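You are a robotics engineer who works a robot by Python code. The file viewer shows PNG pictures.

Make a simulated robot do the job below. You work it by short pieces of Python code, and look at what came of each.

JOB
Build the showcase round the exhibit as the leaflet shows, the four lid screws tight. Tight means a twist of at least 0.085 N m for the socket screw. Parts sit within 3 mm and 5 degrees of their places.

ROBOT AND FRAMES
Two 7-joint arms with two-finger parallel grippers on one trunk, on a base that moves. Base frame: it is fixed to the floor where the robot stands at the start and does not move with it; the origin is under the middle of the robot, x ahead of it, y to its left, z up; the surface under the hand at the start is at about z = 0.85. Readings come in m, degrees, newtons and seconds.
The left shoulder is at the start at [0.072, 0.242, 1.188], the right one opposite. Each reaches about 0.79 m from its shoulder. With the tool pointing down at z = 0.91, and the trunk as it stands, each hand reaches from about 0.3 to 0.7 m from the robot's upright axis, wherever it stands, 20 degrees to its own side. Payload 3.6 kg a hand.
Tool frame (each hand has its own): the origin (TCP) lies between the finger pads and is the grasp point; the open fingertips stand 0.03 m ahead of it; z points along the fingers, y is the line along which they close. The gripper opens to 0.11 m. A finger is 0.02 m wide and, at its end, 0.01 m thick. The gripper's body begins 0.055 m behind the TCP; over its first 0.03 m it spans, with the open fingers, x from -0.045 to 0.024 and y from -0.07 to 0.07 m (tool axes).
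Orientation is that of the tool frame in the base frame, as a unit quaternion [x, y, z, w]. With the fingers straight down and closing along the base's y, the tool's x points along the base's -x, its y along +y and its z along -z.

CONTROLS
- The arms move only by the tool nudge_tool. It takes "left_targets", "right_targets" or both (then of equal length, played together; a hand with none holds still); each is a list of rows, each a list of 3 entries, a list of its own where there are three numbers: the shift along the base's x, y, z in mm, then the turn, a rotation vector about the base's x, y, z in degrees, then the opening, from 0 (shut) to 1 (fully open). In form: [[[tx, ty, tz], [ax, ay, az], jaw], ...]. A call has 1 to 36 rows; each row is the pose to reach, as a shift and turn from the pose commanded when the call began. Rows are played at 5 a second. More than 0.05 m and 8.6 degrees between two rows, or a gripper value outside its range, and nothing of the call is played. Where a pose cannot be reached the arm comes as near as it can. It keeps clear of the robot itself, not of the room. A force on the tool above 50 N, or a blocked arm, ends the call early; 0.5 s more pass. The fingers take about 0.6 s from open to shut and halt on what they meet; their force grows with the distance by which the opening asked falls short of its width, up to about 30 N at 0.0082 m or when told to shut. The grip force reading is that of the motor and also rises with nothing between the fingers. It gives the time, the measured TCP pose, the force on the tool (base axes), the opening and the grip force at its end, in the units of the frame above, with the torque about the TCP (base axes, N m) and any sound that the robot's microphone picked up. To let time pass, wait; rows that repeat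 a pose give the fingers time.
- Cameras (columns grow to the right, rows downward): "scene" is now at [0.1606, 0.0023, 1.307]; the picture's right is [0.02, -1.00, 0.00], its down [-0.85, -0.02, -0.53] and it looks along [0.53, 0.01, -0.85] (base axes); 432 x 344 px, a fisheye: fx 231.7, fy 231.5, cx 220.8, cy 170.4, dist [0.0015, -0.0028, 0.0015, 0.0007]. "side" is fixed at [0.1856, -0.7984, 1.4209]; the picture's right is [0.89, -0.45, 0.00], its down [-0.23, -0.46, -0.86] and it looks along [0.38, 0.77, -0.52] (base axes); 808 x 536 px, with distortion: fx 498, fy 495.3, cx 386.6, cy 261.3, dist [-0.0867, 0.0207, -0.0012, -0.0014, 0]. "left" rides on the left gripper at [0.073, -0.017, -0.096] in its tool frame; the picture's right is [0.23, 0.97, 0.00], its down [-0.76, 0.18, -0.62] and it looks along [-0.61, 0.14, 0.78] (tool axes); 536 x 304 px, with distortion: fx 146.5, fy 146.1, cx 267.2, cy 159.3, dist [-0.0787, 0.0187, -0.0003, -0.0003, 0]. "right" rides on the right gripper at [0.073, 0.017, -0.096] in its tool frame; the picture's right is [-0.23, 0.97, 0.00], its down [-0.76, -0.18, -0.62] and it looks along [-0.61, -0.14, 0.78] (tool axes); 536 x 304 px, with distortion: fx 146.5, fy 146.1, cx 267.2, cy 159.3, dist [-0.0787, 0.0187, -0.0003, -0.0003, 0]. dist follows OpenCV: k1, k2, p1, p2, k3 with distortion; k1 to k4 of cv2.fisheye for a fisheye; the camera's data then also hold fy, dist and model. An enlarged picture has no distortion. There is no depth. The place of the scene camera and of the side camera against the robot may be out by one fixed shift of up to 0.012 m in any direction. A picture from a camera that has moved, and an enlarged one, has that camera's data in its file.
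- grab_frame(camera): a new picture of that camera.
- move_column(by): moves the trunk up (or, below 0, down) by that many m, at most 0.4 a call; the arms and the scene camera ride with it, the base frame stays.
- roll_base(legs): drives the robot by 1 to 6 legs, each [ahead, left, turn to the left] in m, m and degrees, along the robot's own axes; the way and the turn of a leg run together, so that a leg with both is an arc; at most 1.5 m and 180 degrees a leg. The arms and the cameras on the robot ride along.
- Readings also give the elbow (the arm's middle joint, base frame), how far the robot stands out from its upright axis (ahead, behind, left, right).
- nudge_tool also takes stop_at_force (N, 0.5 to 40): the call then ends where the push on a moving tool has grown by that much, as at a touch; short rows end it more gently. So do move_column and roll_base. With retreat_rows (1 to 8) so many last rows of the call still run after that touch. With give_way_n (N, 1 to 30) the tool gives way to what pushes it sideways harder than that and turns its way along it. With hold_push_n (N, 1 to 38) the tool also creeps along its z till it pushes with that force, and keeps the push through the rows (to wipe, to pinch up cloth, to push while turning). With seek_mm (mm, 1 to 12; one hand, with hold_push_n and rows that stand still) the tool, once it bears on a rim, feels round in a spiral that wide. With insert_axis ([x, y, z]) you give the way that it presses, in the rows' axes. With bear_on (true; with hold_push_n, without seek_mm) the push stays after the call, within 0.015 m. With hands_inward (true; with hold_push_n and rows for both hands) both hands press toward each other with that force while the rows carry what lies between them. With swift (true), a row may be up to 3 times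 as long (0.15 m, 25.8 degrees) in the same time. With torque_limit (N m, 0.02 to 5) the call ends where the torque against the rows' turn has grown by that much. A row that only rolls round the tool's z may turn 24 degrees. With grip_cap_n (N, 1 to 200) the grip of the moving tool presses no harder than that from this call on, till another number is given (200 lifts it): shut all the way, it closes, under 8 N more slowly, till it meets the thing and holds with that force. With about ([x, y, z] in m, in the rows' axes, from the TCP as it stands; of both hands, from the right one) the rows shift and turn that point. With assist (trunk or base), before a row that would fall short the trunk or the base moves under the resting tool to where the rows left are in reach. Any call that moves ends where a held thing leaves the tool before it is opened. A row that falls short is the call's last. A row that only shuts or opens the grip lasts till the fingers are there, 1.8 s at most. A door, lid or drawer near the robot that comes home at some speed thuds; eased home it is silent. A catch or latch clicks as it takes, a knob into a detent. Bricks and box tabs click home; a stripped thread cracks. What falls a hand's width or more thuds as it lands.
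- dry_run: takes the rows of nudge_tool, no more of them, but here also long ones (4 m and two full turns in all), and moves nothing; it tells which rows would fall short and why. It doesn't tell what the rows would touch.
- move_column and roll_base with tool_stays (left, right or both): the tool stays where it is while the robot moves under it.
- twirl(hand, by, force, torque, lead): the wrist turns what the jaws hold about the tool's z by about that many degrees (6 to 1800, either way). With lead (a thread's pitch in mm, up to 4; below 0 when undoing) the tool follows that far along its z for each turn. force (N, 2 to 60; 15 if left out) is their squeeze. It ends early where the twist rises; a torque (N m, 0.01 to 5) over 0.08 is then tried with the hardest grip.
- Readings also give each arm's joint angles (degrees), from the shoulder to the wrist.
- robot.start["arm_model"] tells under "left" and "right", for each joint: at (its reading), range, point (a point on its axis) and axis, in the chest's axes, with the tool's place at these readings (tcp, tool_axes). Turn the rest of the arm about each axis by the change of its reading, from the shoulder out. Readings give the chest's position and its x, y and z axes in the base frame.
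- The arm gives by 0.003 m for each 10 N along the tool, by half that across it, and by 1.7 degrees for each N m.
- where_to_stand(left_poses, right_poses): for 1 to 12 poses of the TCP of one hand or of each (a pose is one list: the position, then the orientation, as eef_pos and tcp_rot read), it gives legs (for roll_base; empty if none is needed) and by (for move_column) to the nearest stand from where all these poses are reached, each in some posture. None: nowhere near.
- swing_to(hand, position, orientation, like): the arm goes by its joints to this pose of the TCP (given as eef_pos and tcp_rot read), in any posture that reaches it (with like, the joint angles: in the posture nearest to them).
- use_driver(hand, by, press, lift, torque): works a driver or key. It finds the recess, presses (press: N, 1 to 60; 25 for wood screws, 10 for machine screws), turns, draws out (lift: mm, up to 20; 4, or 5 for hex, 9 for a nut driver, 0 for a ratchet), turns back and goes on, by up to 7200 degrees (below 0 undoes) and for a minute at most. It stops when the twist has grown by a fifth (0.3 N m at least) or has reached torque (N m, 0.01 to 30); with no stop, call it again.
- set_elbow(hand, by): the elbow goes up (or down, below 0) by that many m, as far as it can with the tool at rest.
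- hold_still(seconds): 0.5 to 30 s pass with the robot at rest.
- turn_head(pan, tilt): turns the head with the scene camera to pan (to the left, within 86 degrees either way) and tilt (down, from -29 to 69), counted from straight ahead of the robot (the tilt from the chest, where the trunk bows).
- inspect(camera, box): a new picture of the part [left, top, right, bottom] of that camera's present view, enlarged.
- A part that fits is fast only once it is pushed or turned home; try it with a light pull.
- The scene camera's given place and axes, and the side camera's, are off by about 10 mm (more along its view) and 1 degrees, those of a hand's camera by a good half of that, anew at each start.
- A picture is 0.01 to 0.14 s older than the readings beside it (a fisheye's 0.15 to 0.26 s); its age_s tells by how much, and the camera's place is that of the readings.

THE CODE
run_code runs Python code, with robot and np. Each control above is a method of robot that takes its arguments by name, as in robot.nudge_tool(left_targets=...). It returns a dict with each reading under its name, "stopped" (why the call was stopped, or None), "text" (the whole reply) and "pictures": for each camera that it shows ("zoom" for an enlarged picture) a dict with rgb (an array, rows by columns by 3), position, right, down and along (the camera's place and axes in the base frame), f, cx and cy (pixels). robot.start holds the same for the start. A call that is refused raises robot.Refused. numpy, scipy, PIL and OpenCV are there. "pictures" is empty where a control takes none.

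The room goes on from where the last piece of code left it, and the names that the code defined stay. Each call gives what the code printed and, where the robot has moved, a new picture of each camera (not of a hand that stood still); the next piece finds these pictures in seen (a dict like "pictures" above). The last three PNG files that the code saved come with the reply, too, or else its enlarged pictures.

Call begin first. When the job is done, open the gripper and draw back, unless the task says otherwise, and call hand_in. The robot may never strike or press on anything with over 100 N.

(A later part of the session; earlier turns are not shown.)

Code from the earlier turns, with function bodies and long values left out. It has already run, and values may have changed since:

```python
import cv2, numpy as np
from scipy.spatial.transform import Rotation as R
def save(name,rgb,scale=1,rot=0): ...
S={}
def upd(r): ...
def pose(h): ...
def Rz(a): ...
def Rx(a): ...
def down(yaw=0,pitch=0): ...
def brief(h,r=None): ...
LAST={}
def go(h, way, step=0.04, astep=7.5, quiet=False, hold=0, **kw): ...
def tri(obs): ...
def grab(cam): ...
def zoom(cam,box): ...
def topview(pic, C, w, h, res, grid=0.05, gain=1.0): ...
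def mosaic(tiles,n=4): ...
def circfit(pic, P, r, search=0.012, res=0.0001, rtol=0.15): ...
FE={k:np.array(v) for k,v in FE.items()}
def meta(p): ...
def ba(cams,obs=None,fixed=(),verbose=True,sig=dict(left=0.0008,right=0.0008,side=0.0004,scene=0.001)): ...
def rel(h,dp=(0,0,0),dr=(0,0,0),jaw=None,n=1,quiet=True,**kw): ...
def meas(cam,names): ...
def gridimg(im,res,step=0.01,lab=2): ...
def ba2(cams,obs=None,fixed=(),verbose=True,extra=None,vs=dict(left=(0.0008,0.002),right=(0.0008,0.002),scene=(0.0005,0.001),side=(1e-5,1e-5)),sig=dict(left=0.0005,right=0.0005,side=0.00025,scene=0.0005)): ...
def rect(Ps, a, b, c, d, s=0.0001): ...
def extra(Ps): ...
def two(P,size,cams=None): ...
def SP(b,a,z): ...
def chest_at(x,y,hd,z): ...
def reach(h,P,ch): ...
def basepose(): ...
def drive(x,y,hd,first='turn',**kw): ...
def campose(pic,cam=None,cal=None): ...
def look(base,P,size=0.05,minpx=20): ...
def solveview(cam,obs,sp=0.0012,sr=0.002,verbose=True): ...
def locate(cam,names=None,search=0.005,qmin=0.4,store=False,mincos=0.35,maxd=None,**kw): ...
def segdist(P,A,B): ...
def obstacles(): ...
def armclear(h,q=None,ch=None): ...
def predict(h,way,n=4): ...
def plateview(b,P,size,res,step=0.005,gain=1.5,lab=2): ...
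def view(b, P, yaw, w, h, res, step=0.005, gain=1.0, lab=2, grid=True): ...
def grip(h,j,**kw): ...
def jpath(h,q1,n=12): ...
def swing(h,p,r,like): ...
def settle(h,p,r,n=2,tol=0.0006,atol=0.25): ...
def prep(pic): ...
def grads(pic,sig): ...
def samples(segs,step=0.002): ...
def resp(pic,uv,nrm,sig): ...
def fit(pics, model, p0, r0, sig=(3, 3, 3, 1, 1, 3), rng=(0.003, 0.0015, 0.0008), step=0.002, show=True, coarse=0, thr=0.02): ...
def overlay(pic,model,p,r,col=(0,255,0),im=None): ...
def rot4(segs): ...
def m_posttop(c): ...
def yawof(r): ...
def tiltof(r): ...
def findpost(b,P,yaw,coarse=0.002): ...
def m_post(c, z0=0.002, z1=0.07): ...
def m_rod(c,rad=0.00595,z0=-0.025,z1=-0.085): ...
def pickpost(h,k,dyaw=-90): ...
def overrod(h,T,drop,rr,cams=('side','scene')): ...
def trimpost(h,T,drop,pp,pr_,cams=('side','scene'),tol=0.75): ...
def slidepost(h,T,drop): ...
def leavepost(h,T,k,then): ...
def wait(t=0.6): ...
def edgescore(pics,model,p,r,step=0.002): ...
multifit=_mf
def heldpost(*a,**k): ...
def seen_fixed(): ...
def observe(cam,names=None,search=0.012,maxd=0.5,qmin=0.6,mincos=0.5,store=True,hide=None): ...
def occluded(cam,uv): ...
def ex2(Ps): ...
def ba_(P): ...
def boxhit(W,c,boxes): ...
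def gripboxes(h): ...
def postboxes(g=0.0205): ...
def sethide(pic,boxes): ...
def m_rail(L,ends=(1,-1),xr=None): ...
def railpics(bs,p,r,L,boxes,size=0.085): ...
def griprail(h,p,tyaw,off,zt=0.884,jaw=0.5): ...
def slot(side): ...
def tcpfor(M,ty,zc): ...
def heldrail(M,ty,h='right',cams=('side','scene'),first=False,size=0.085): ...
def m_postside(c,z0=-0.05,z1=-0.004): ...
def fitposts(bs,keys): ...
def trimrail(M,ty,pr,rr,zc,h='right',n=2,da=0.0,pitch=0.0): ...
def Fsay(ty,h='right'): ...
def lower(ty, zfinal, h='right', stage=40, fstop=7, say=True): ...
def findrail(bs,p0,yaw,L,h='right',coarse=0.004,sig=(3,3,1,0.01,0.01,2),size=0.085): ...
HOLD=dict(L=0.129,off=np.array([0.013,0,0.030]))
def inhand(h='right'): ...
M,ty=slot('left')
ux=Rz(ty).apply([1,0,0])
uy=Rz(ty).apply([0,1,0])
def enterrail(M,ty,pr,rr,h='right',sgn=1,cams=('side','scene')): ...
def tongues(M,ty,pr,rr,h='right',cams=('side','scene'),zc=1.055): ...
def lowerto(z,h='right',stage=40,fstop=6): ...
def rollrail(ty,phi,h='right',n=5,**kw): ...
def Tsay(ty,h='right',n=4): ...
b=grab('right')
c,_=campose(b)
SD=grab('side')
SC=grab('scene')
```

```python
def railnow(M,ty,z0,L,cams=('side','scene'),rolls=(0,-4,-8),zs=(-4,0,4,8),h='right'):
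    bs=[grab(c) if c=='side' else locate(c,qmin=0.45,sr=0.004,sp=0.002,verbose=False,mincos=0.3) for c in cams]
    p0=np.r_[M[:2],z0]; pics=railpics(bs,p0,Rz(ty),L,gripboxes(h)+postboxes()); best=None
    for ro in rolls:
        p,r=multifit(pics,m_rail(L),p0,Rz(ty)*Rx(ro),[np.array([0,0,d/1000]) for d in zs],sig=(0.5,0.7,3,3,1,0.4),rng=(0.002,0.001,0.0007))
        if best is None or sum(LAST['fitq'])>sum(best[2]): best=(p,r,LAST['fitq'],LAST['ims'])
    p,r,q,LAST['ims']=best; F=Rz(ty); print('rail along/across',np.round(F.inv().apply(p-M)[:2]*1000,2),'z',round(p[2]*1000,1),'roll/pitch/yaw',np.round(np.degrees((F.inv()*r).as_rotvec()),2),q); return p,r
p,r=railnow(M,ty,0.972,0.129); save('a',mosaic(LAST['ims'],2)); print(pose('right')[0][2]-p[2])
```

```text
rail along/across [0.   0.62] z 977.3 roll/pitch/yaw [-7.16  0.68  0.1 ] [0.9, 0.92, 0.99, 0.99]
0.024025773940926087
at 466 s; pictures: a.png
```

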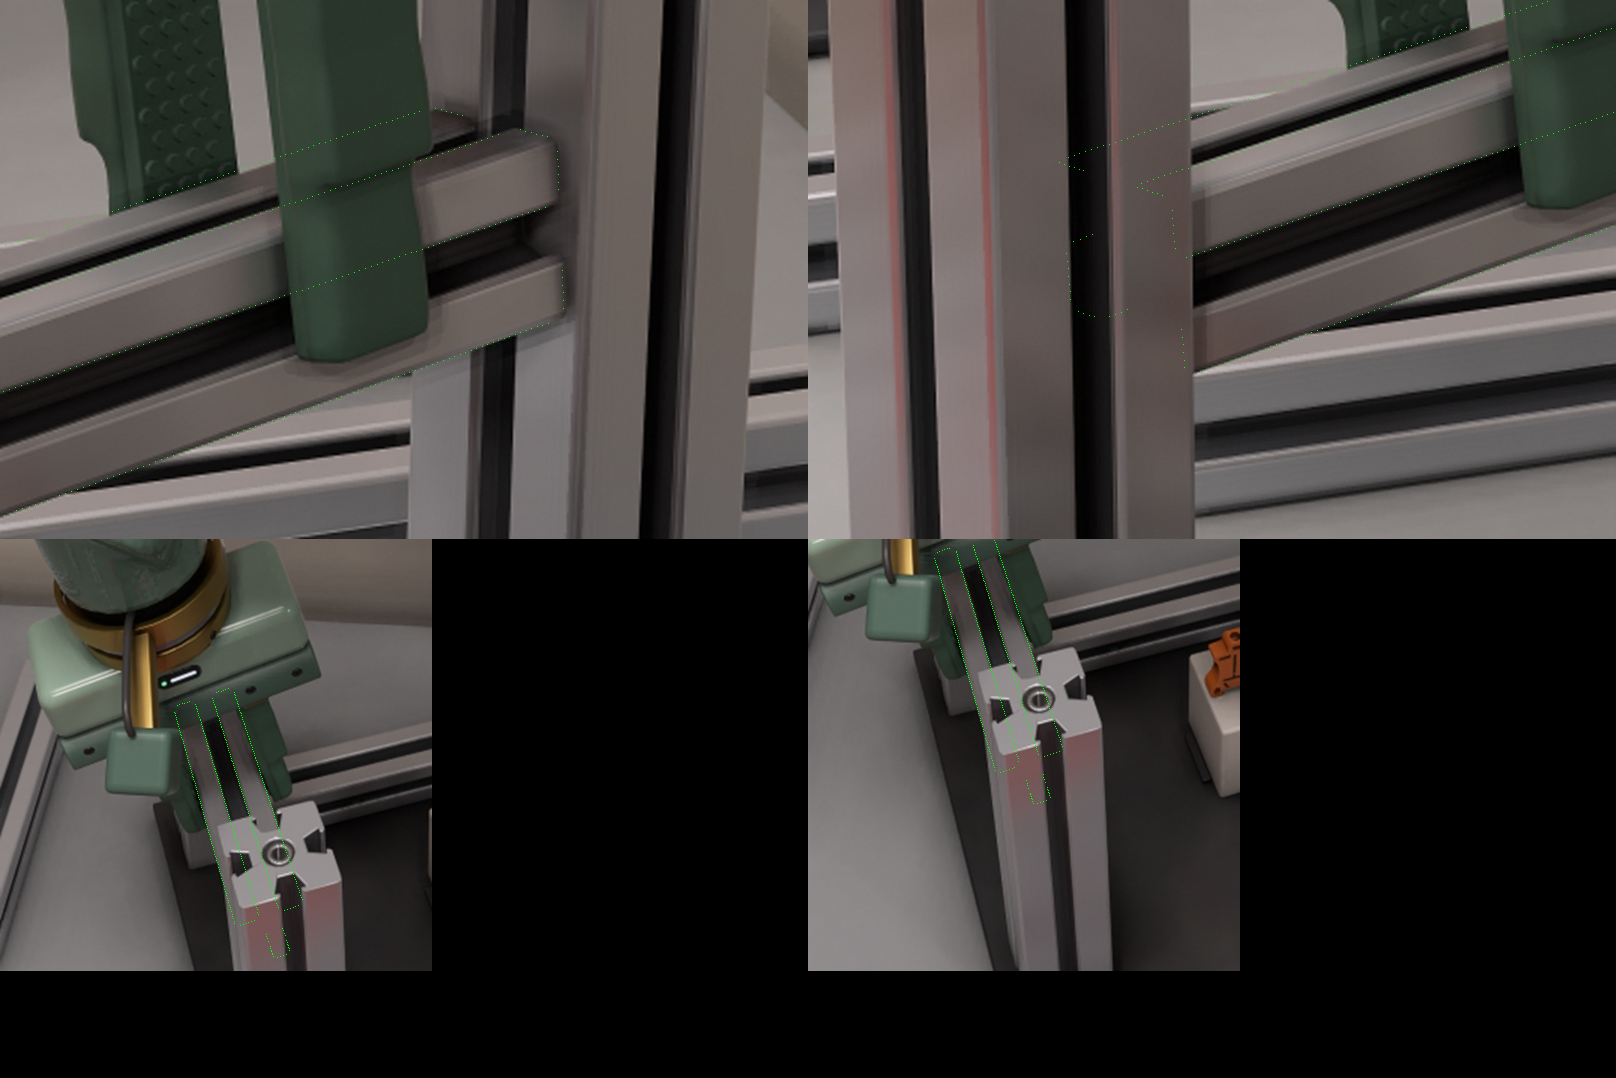

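```python
zt=pose('right')[1].apply([0,0,1])
rel('right',-zt*7,n=4,stop_at_force=6,quiet=False); wait(0.5)
p,r=railnow(M,ty,0.977,0.129,rolls=(-3,-7),zs=(-3,0,3,6)); P,q=pose('right'); HOLD['off']=q.inv().apply(p-P); print(HOLD['off']*1000)
def leanrows(ty,seq,h='right'):
    # seq: (extra lean in degrees about the rail's axis, sink in mm)
    ux=Rz(ty).apply([1,0,0]); ab=pose(h)[1].apply(HOLD['off']); rows=[]
    for phi,dz in seq:
        dr=ux*phi; dp=-(R.from_rotvec(np.radians(dr)).apply(ab)-ab)*1000+[0,0,-dz]
        rows.append([[float(x) for x in dp],[float(x) for x in dr],0.0])
    return rows
def leanof(ty,h='right'): z=Rz(ty).inv().apply(pose(h)[1].apply([0,0,-1])); return float(np.degrees(np.arctan2(z[1],z[2])))
print(leanof(ty))
```

```text
right p [0.668  0.0966 1.0086] z [ 0.046 -0.183 -0.982] yaw 13.6 F [-0.2, -2.1, -2.3] T [0.05, 0.01, -0.05] op 0.0312 gf 3.5 stop None
rail along/across [-0.    0.47] z 977.6 roll/pitch/yaw [-8.87  0.45  0.08] [0.92, 0.94, 1.0, 0.99]
[15.36731975  1.42141125 31.69456881]
10.878910685267641
at 467 s; pictures: scene, right, side, 1343_zoom.png, 1344_zoom.png, 1345_zoom.png
```

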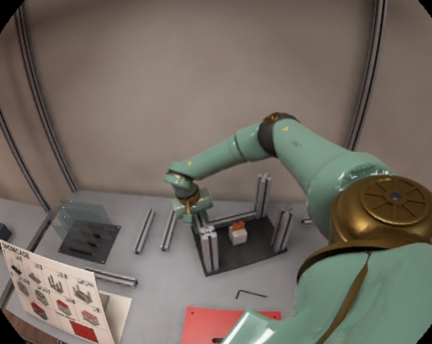

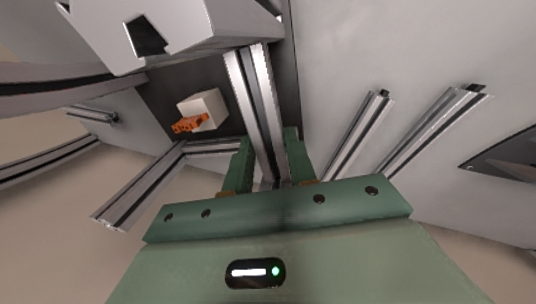

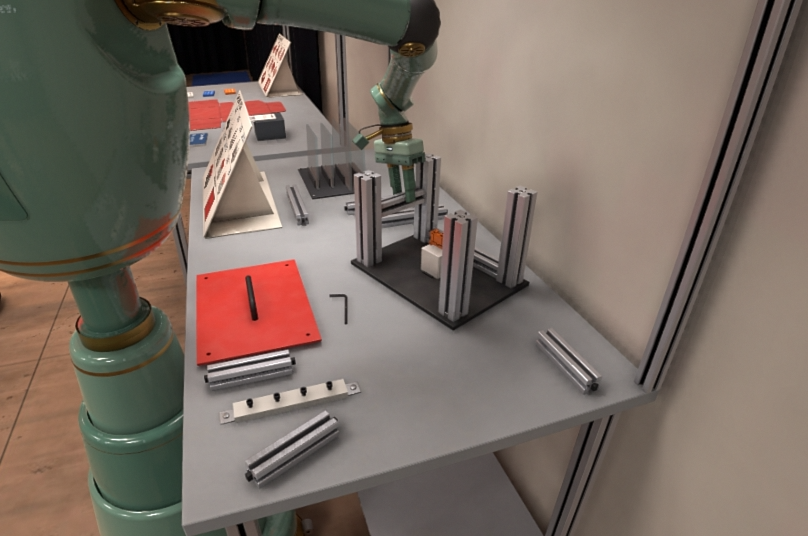

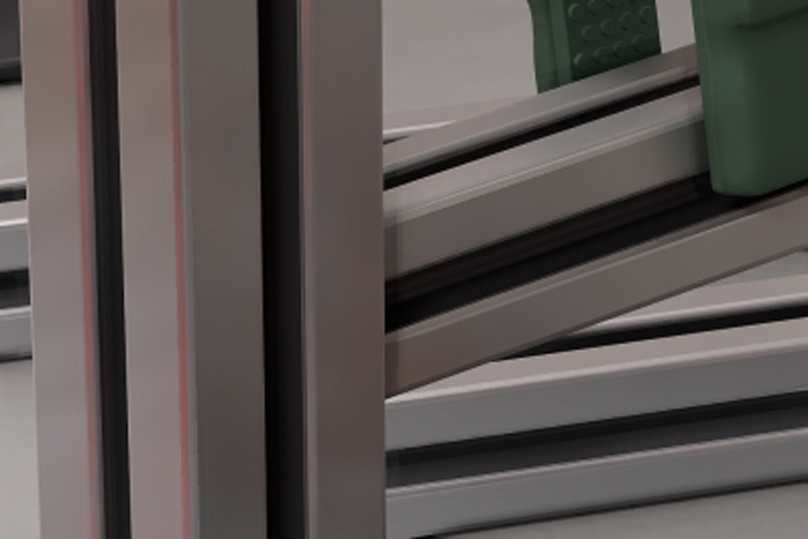

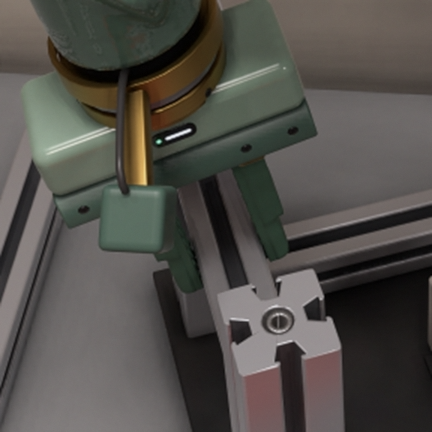

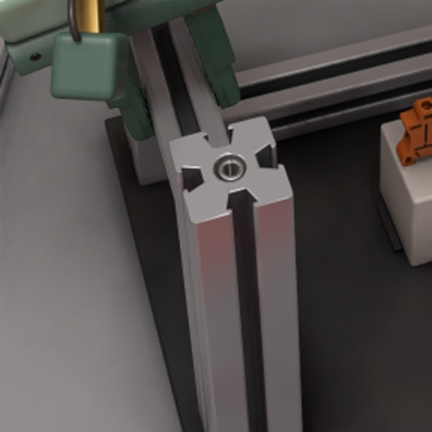

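```python
grip('right',0,grip_cap_n=8)
rollrail(ty,-7,stop_at_force=8); Tsay(ty,n=1)
seq=[(2,0),(4,0)]+[(4+3*i/8,4*i) for i in range(1,9)]
r=upd(robot.nudge_tool(right_targets=leanrows(ty,seq),stop_at_force=8)); brief('right'); Tsay(ty,n=1); print(leanof(ty))
p,r=railnow(M,ty,pose('right')[0][2]-0.031,0.129,rolls=(-3,-7),zs=(-3,0,3,6,9)); P,q=pose('right'); print(q.inv().apply(p-P)*1000); save('a',mosaic(LAST['ims'],2))
```

```text
right p [0.6686 0.0984 1.0085] z [ 0.047 -0.173 -0.984] yaw 13.6 F [1.4, -1.3, -0.2] T [0.03, -0.04, 0.04] op 0.0301 gf 7.8 stop None
right p [0.6682 0.1002 1.0083] z [ 0.075 -0.292 -0.954] yaw 13.6 F [1.2, -3.6, -1.2] T [0.1, -0.04, -0.11] op 0.0313 gf 8.7 stop None
F [ 0.97 -2.53 -1.08] T [ 0.068 -0.058 -0.04 ] op 0.0313 gf 8.7
right p [0.6683 0.099  1.0018] z [ 0.057 -0.221 -0.974] yaw 13.9 F [-0.7, -1.8, -2.0] T [0.03, 0.0, 0.02] op 0.031 gf 7.7 stop stopped in row 6 (right hand): the force on the tool changed by as much as was asked; the commanded pose now lies on the row's line, as far along as the tool got
F [-0.07 -2.53 -1.03] T [0.041 0.083 0.18 ] op 0.031 gf 8.2
12.630781480911141
rail along/across [-0.01  1.18] z 972.4 roll/pitch/yaw [-4.69  3.13  0.08] [0.84, 0.88, 1.0, 1.0]
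[16.34781606  0.65026491 30.05781618]
at 472 s; pictures: scene, right, side, a.png
```

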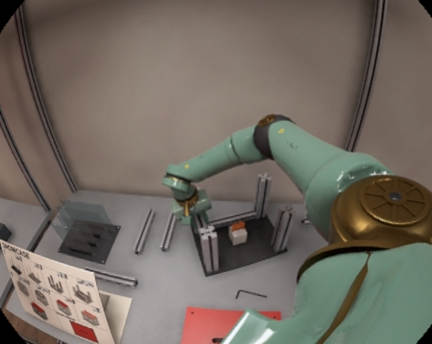

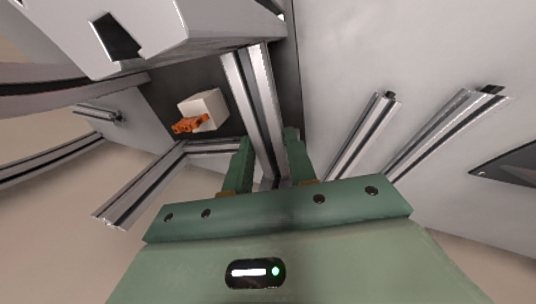

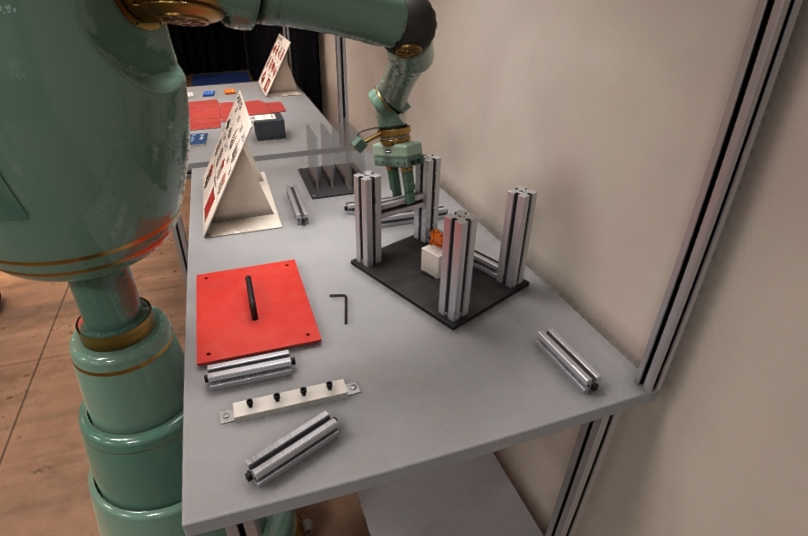

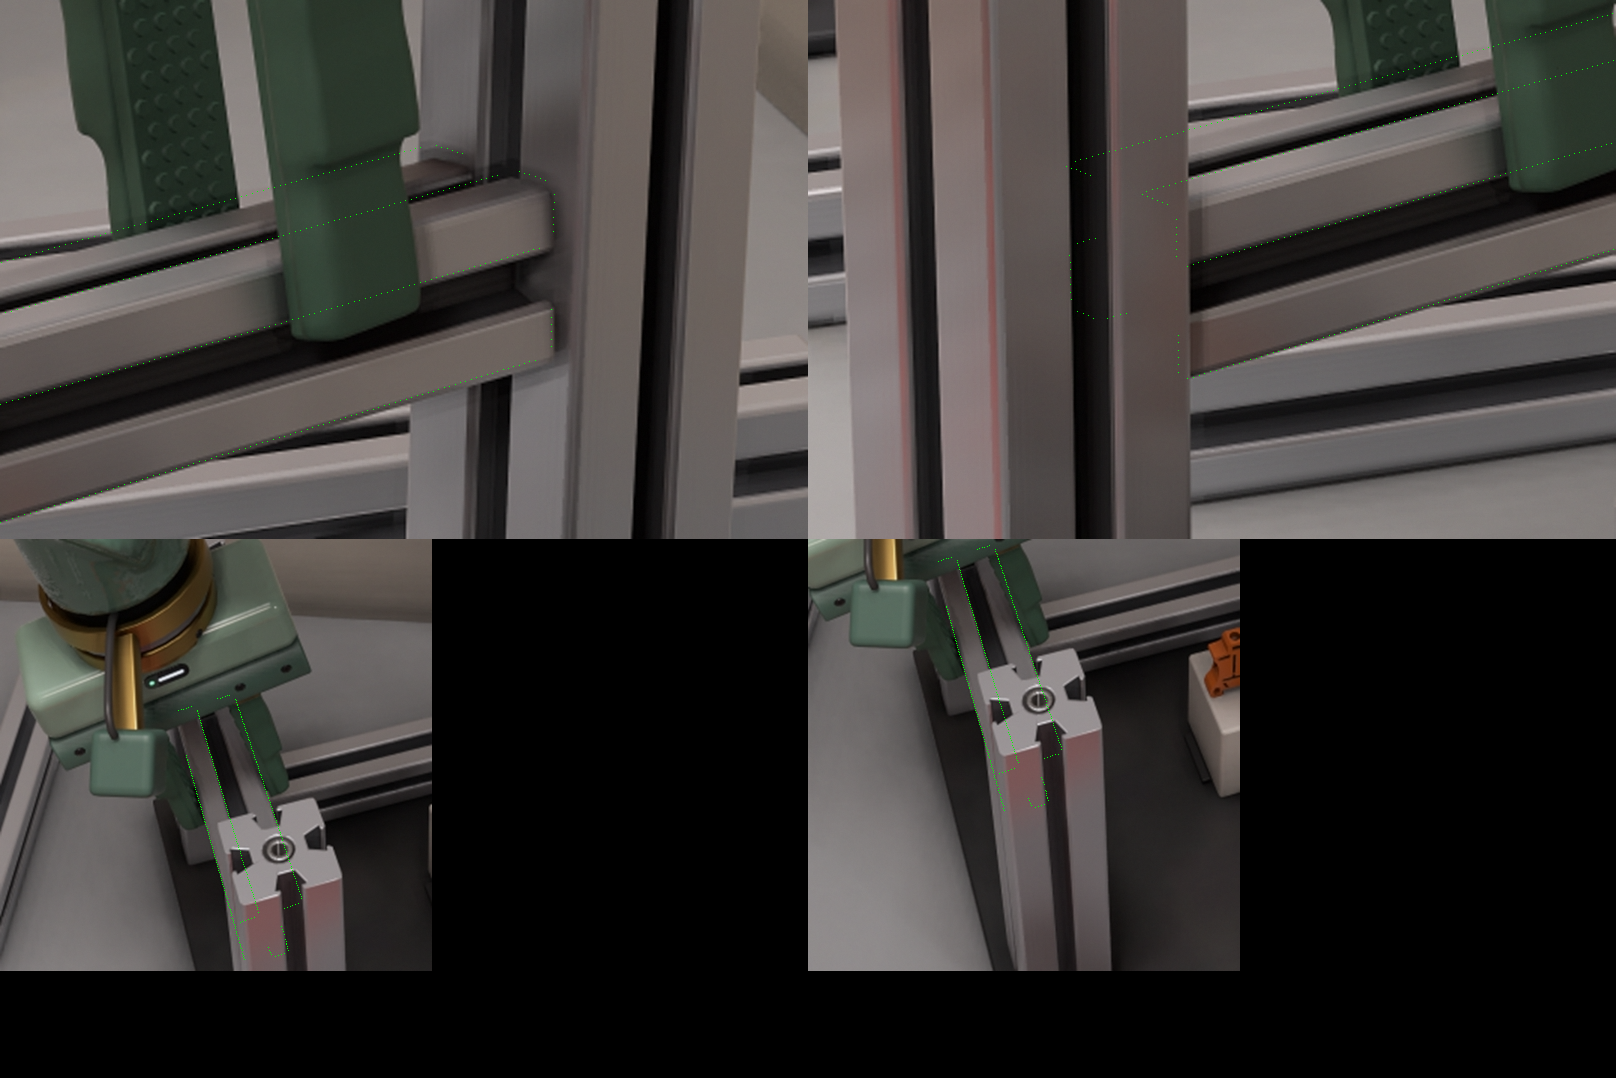

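```python
HOLD['off']=np.array([0.0155,0.0006,0.0305])
rel('right',-uy*1.0); 
rollrail(ty,leanof(ty)-4,n=6,stop_at_force=10); Tsay(ty,n=1)
grip('right',0,grip_cap_n=20)
rollrail(ty,leanof(ty),n=4,stop_at_force=10); Tsay(ty,n=1)
p,r=railnow(M,ty,pose('right')[0][2]-0.031,0.129,rolls=(0,-4),zs=(-3,0,3)); P,q=pose('right'); print(q.inv().apply(p-P)*1000); save('a',mosaic(LAST['ims'],2))
```

```text
right p [0.6685 0.0953 1.0027] z [ 0.02  -0.068 -0.997] yaw 13.7 F [0.4, 1.7, -1.2] T [0.03, 0.04, -0.07] op 0.0298 gf 8.2 stop None
F [ 0.87  1.32 -1.13] T [ 0.032 -0.039  0.01 ] op 0.0298 gf 8.2
right p [0.6682 0.0943 1.004 ] z [ 0.02  -0.066 -0.998] yaw 13.6 F [0.0, 1.8, 0.3] T [0.1, 0.02, -0.07] op 0.0293 gf 17.2 stop None
right p [0.6699 0.0909 1.003 ] z [ 0.01   0.003 -1.   ] yaw 13.2 F [1.0, 1.5, -1.8] T [0.05, -0.07, 0.0] op 0.0294 gf 17.3 stop None
F [ 1.67  1.91 -1.37] T [ 0.046 -0.063  0.   ] op 0.0294 gf 17.5
rail along/across [-0.26 -0.43] z 970.3 roll/pitch/yaw [ 0.56  2.33 -0.17] [0.94, 0.93, 0.7, 0.68]
[16.38564007  0.42596324 32.50927073]
at 477 s; pictures: scene, right, side, a.png
```

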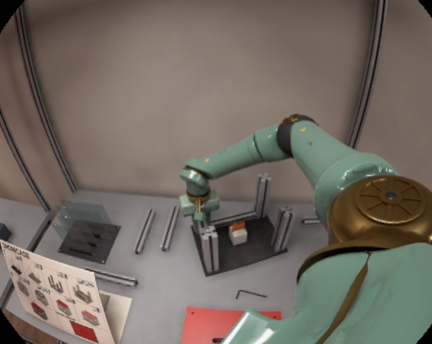

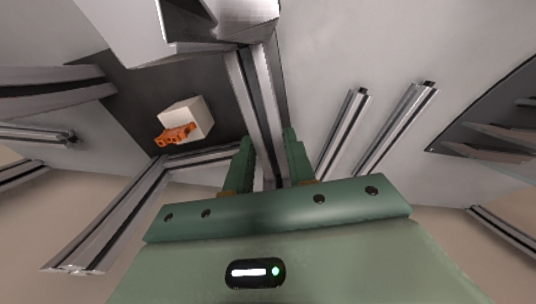

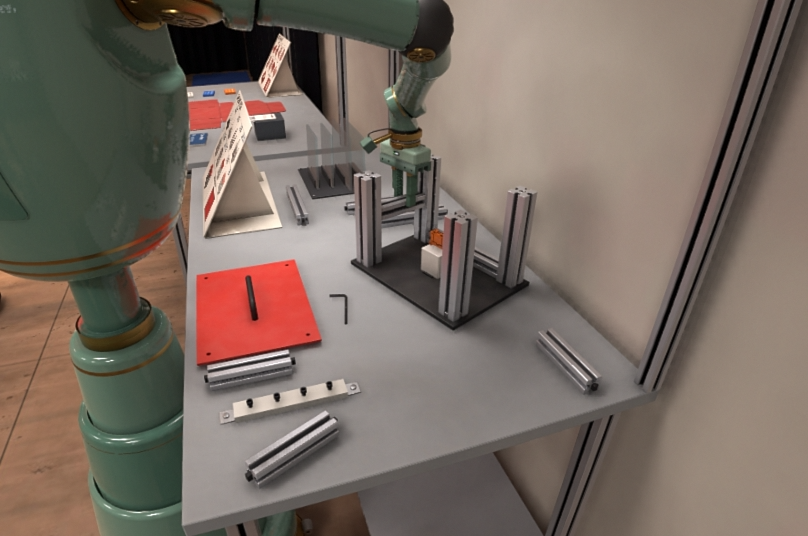

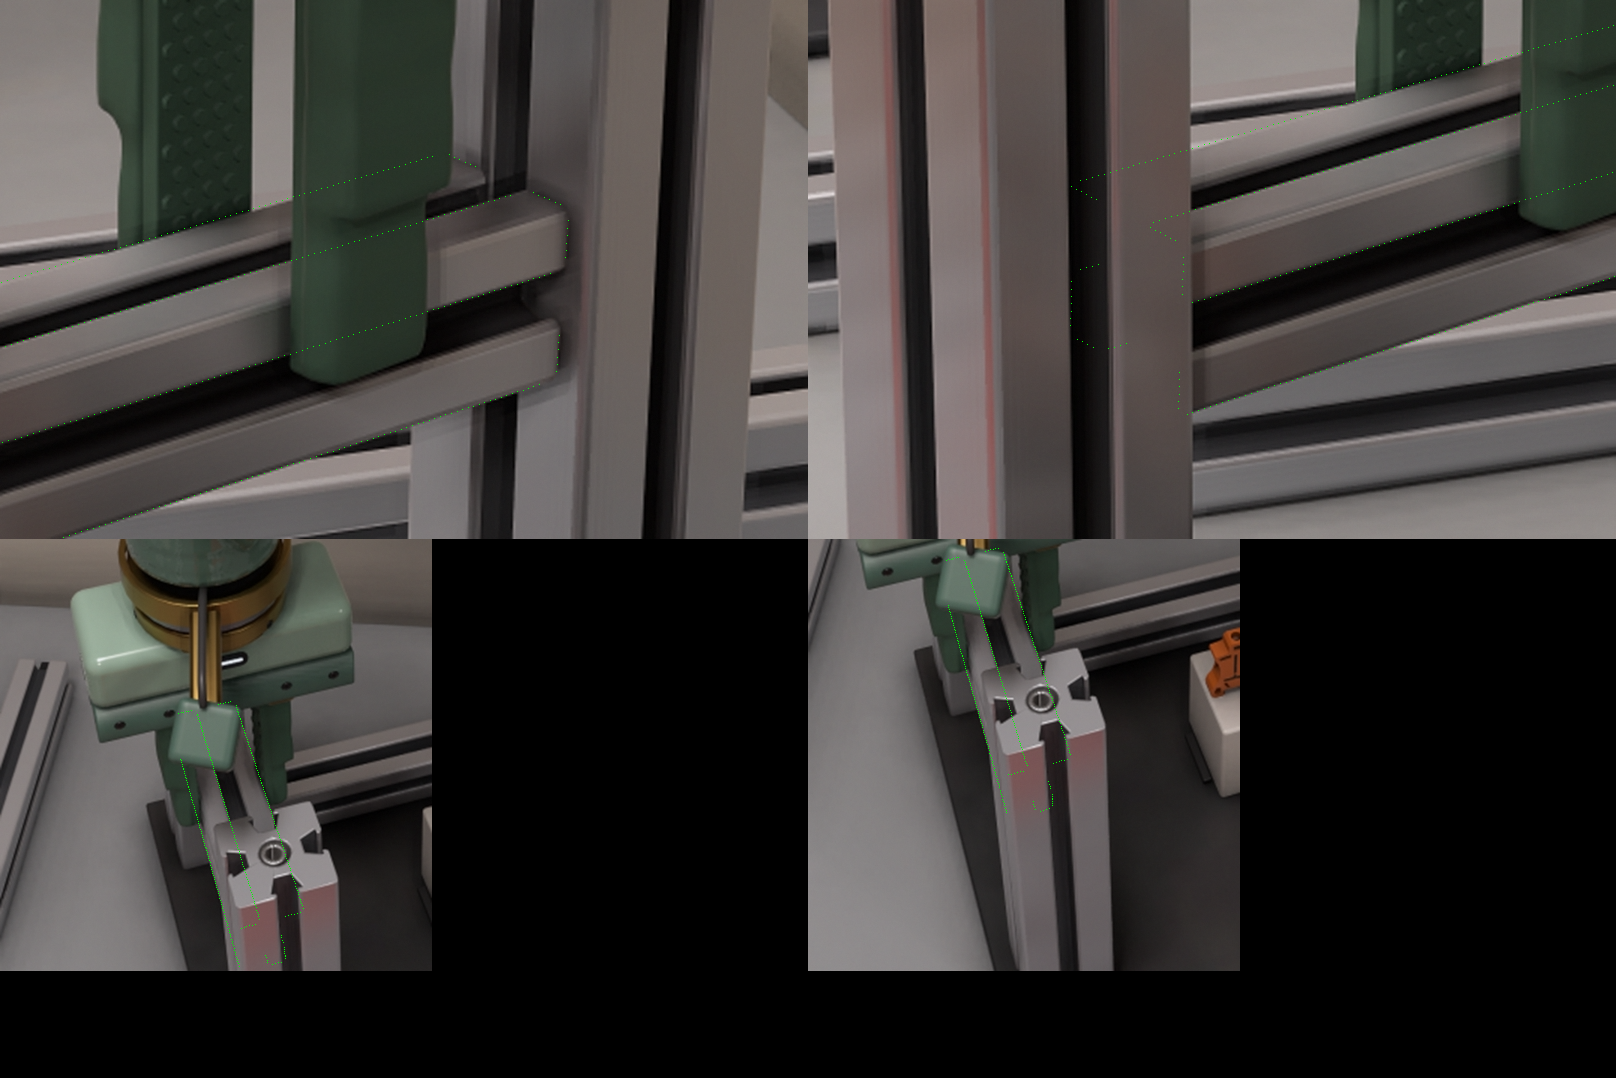

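```python
grip('right',0,grip_cap_n=200)
HOLD['off']=np.array([0.016,0,0.0325])
ab=pose('right')[1].apply(HOLD['off'])-ux*0.0645; dr=-uy*2.3
rel('right',-(R.from_rotvec(np.radians(dr)).apply(ab)-ab)*1000+uy*0.4+ux*0.2,dr,n=4,stop_at_force=10,quiet=False); Tsay(ty,n=1)
p,r=railnow(M,ty,pose('right')[0][2]-0.031,0.129,rolls=(0,),zs=(-3,0,3))
rel('right',(0,0,-12),n=6,stop_at_force=6,quiet=False); Tsay(ty,n=1)
p,r=railnow(M,ty,pose('right')[0][2]-0.031,0.129,rolls=(0,),zs=(-3,0,3)); P,q=pose('right'); print(q.inv().apply(p-P)*1000); save('a',mosaic(LAST['ims'],2))
```

```text
right p [0.6686 0.0916 1.0008] z [ 0.012  0.003 -1.   ] yaw 13.2 F [1.4, 0.5, -0.7] T [0.03, -0.01, -0.03] op 0.0293 gf 29.3 stop None
right p [0.6675 0.0908 1.007 ] z [ 0.043  0.009 -0.999] yaw 13.4 F [0.7, 1.1, -1.2] T [0.0, -0.02, 0.05] op 0.0293 gf 29.5 stop None
F [ 0.2  -0.04 -1.26] T [-0.032 -0.003 -0.02 ] op 0.0293 gf 29.2
rail along/across [ 0.   -0.08] z 973.0 roll/pitch/yaw [0.49 0.54 0.23] [0.95, 0.93, 0.73, 0.71]
right p [0.6685 0.0923 0.9935] z [ 0.039  0.009 -0.999] yaw 13.3 F [0.3, -0.3, -2.2] T [0.01, 0.0, -0.01] op 0.0293 gf 29.1 stop None
F [-0.17 -0.06 -1.53] T [0.012 0.007 0.02 ] op 0.0293 gf 29.3
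rail along/across [-0.   -0.11] z 960.7 roll/pitch/yaw [ 0.09  0.14 -0.37] [0.96, 0.95, 0.62, 0.62]
[16.21536839 -0.93638475 32.0745211 ]
at 481 s; pictures: scene, right, side, a.png
```

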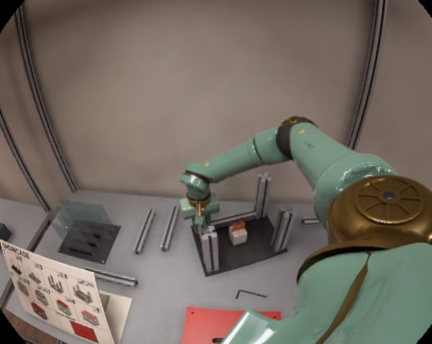

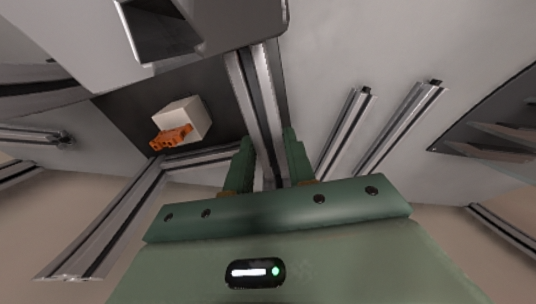

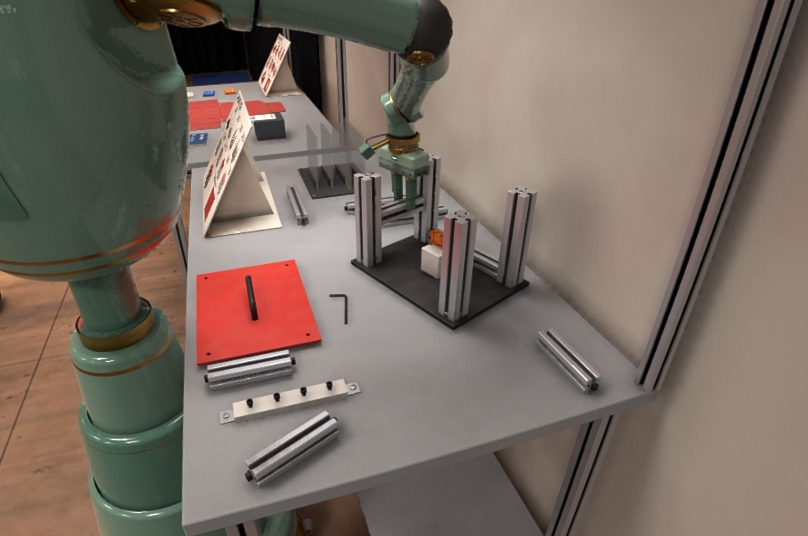

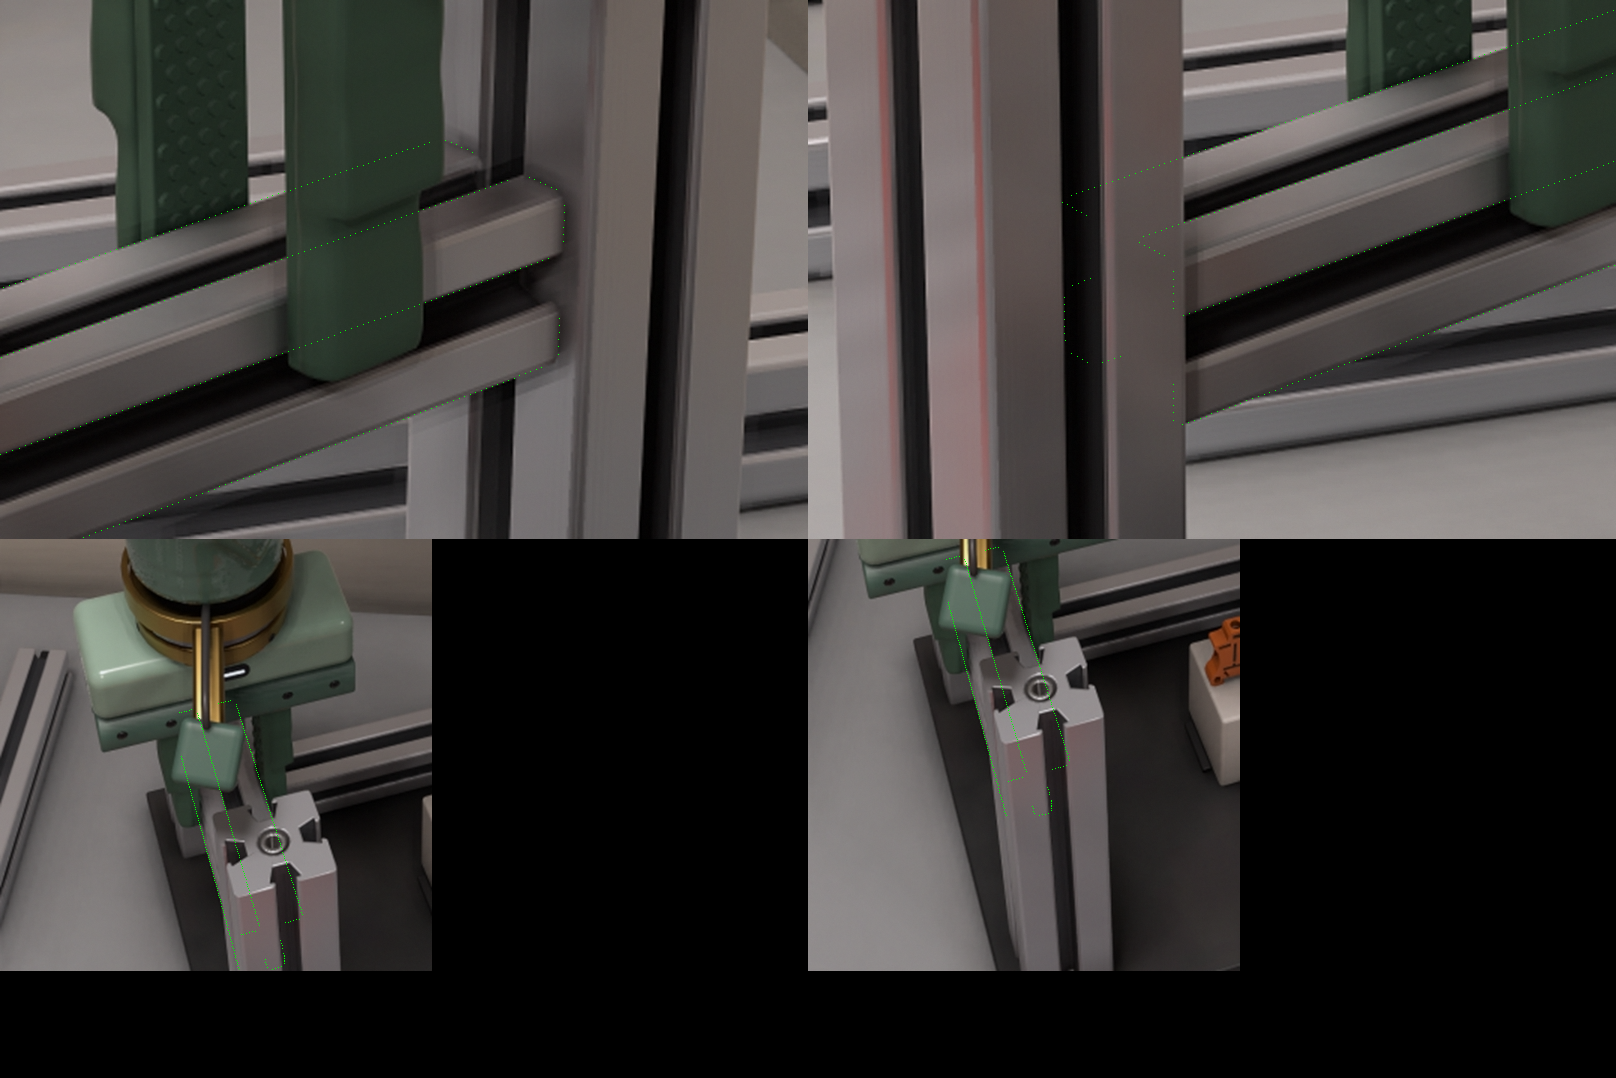

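```python
print(lowerto(0.9715,stage=12,fstop=4)); wait(0.5)
SD=grab('side'); a=look(SD,FE['tNL']+[0.0,0.0,0.01],0.08)['rgb']
p,r=railnow(M,ty,pose('right')[0][2]-0.032,0.129,rolls=(0,),zs=(-2,0,2))
if not S['stopped']:
    r=grip('right',0.33); print([l for l in r['text'].split('\n') if 'sound' in l.lower() or 'thud' in l.lower() or 'heard' in l.lower()]); r=wait(1.0); print(r['text'][-300:])
    p,r=railnow(M,ty,0.876,0.129,rolls=(0,),zs=(-2,0,2,5))
save('a',a); save('b',mosaic(LAST['ims'],2))
```

```text
z 0.9818 F before [-0.2 -0.1 -1.2] [67.7, 57.9, -104.3, 77.8, -115.9, 62.3, -135.0] 
z 0.9719 F before [ 0.1  0.1 -1.2] [66.4, 56.9, -104.2, 76.3, -115.5, 60.9, -134.8] 
True
rail along/across [0.  0.2] z 938.4 roll/pitch/yaw [ 0.19  0.29 -0.13] [0.93, 0.92, 0.66, 0.65]
right p [0.6676 0.091  0.9722] z [ 0.043  0.009 -0.999] yaw 13.3 F [0.2, -0.3, -0.2] T [0.0, 0.0, 0.02] op 0.0361 gf 0.1 stop None
[]
, 1.337]
trunk travel left (down, up): [-0.538, 0.225]
robot x, y, heading: [0.0608, 0.0356, 49.9]
stands out: [0.516, 0.306, 0.567, 0.554]
chest position: [0.0681, 0.0438, 1.4235]
chest axes: [[0.6423, 0.7662, -0.0179], [-0.7664, 0.6424, 0.0], [0.0115, 0.0137, 0.9998]]
head pan, tilt: [-53.9, 38.0]
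rail along/across [-0.    0.19] z 875.7 roll/pitch/yaw [-0.99  0.04  0.07] [0.96, 0.95, 0.96, 0.96]
at 488 s; pictures: scene, right, side, a.png, b.png
```

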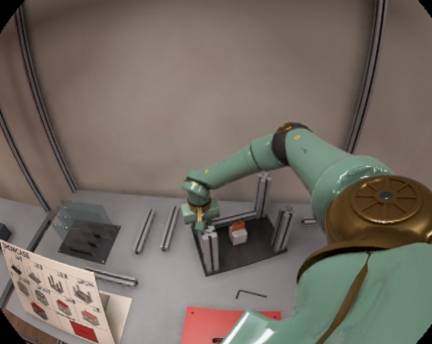

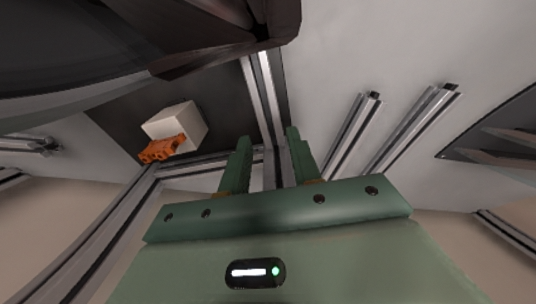

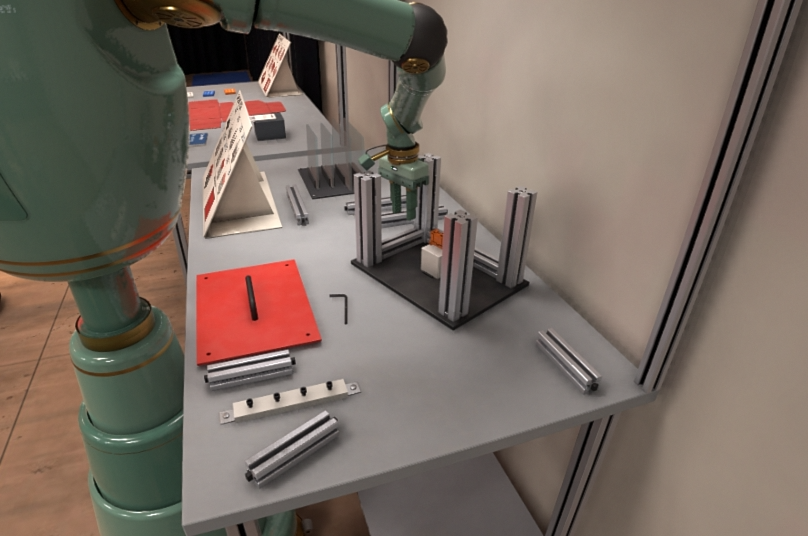

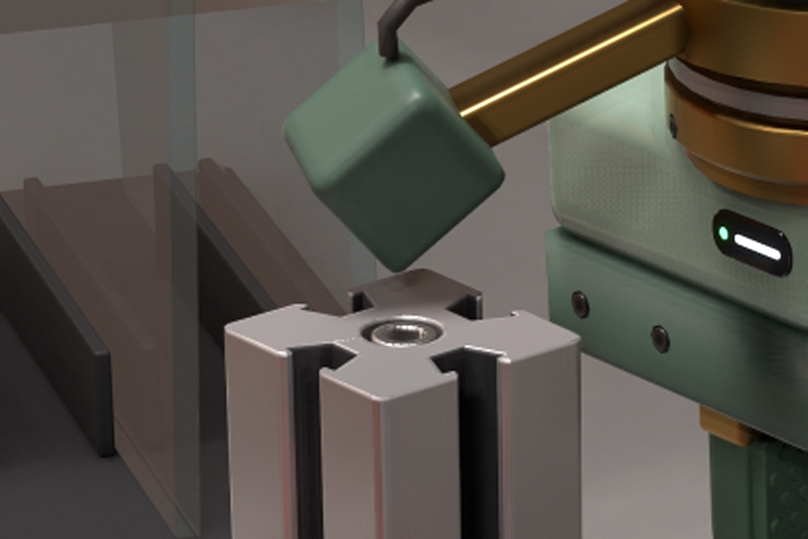

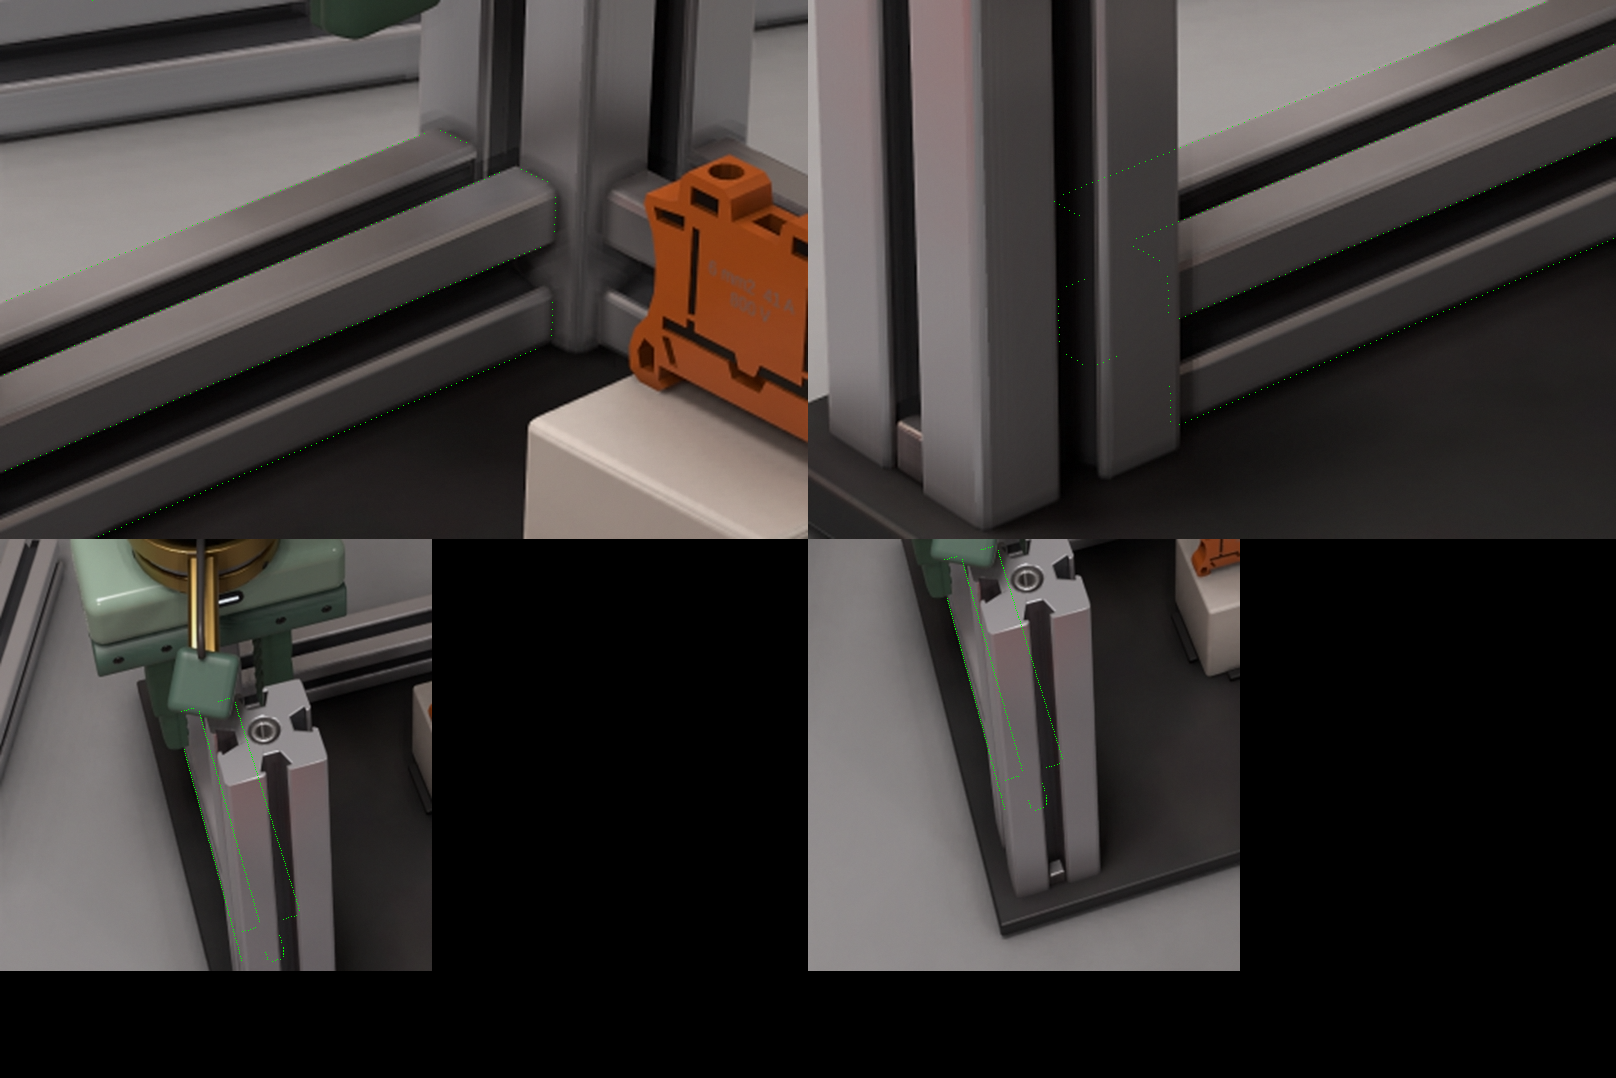

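```python
rel('right',(0,0,50),n=8,stop_at_force=6,quiet=False); p,q=pose('right'); go('right',[([p[0],p[1],1.13],q)],step=0.015,stop_at_force=6)
go('right',[([0.60,0.04,1.18],down(-40),0.5)]); print(S['right_joint angles'])
print(robot.where_to_stand(right_poses=[[0.72,-0.375,0.894]+list(map(float,down(-98).as_quat()))])['text'])
SD=grab('side'); z=zoom('side',[60,400,400,536]); save('a',z['rgb'],1.3)
L_=grab('left'); z2=zoom('left',[60,0,330,130]); save('b',z2['rgb'],2)
```

```text
right p [0.6676 0.0911 1.0213] z [ 0.043  0.009 -0.999] yaw 13.3 F [0.1, 0.1, -0.6] T [-0.01, 0.02, 0.0] op 0.0361 gf 0.1 stop None
right p [0.6667 0.0901 1.1313] z [ 0.043  0.009 -0.999] yaw 13.3 F [0.4, 0.2, -0.3] T [0.0, -0.02, 0.03] op 0.0361 gf 0.1 stop None
right p [0.6011 0.0419 1.18  ] z [-0.002  0.001 -1.   ] yaw -39.8 F [0.7, 0.1, -0.3] T [0.01, -0.02, -0.01] op 0.0551 gf 0.1 stop None
[87.2, 82.5, -96.4, 116.3, -124.6, 97.2, -85.6]
legs: []
by: -0.3
at 497 s; pictures: scene, right, side, a.png, b.png
```

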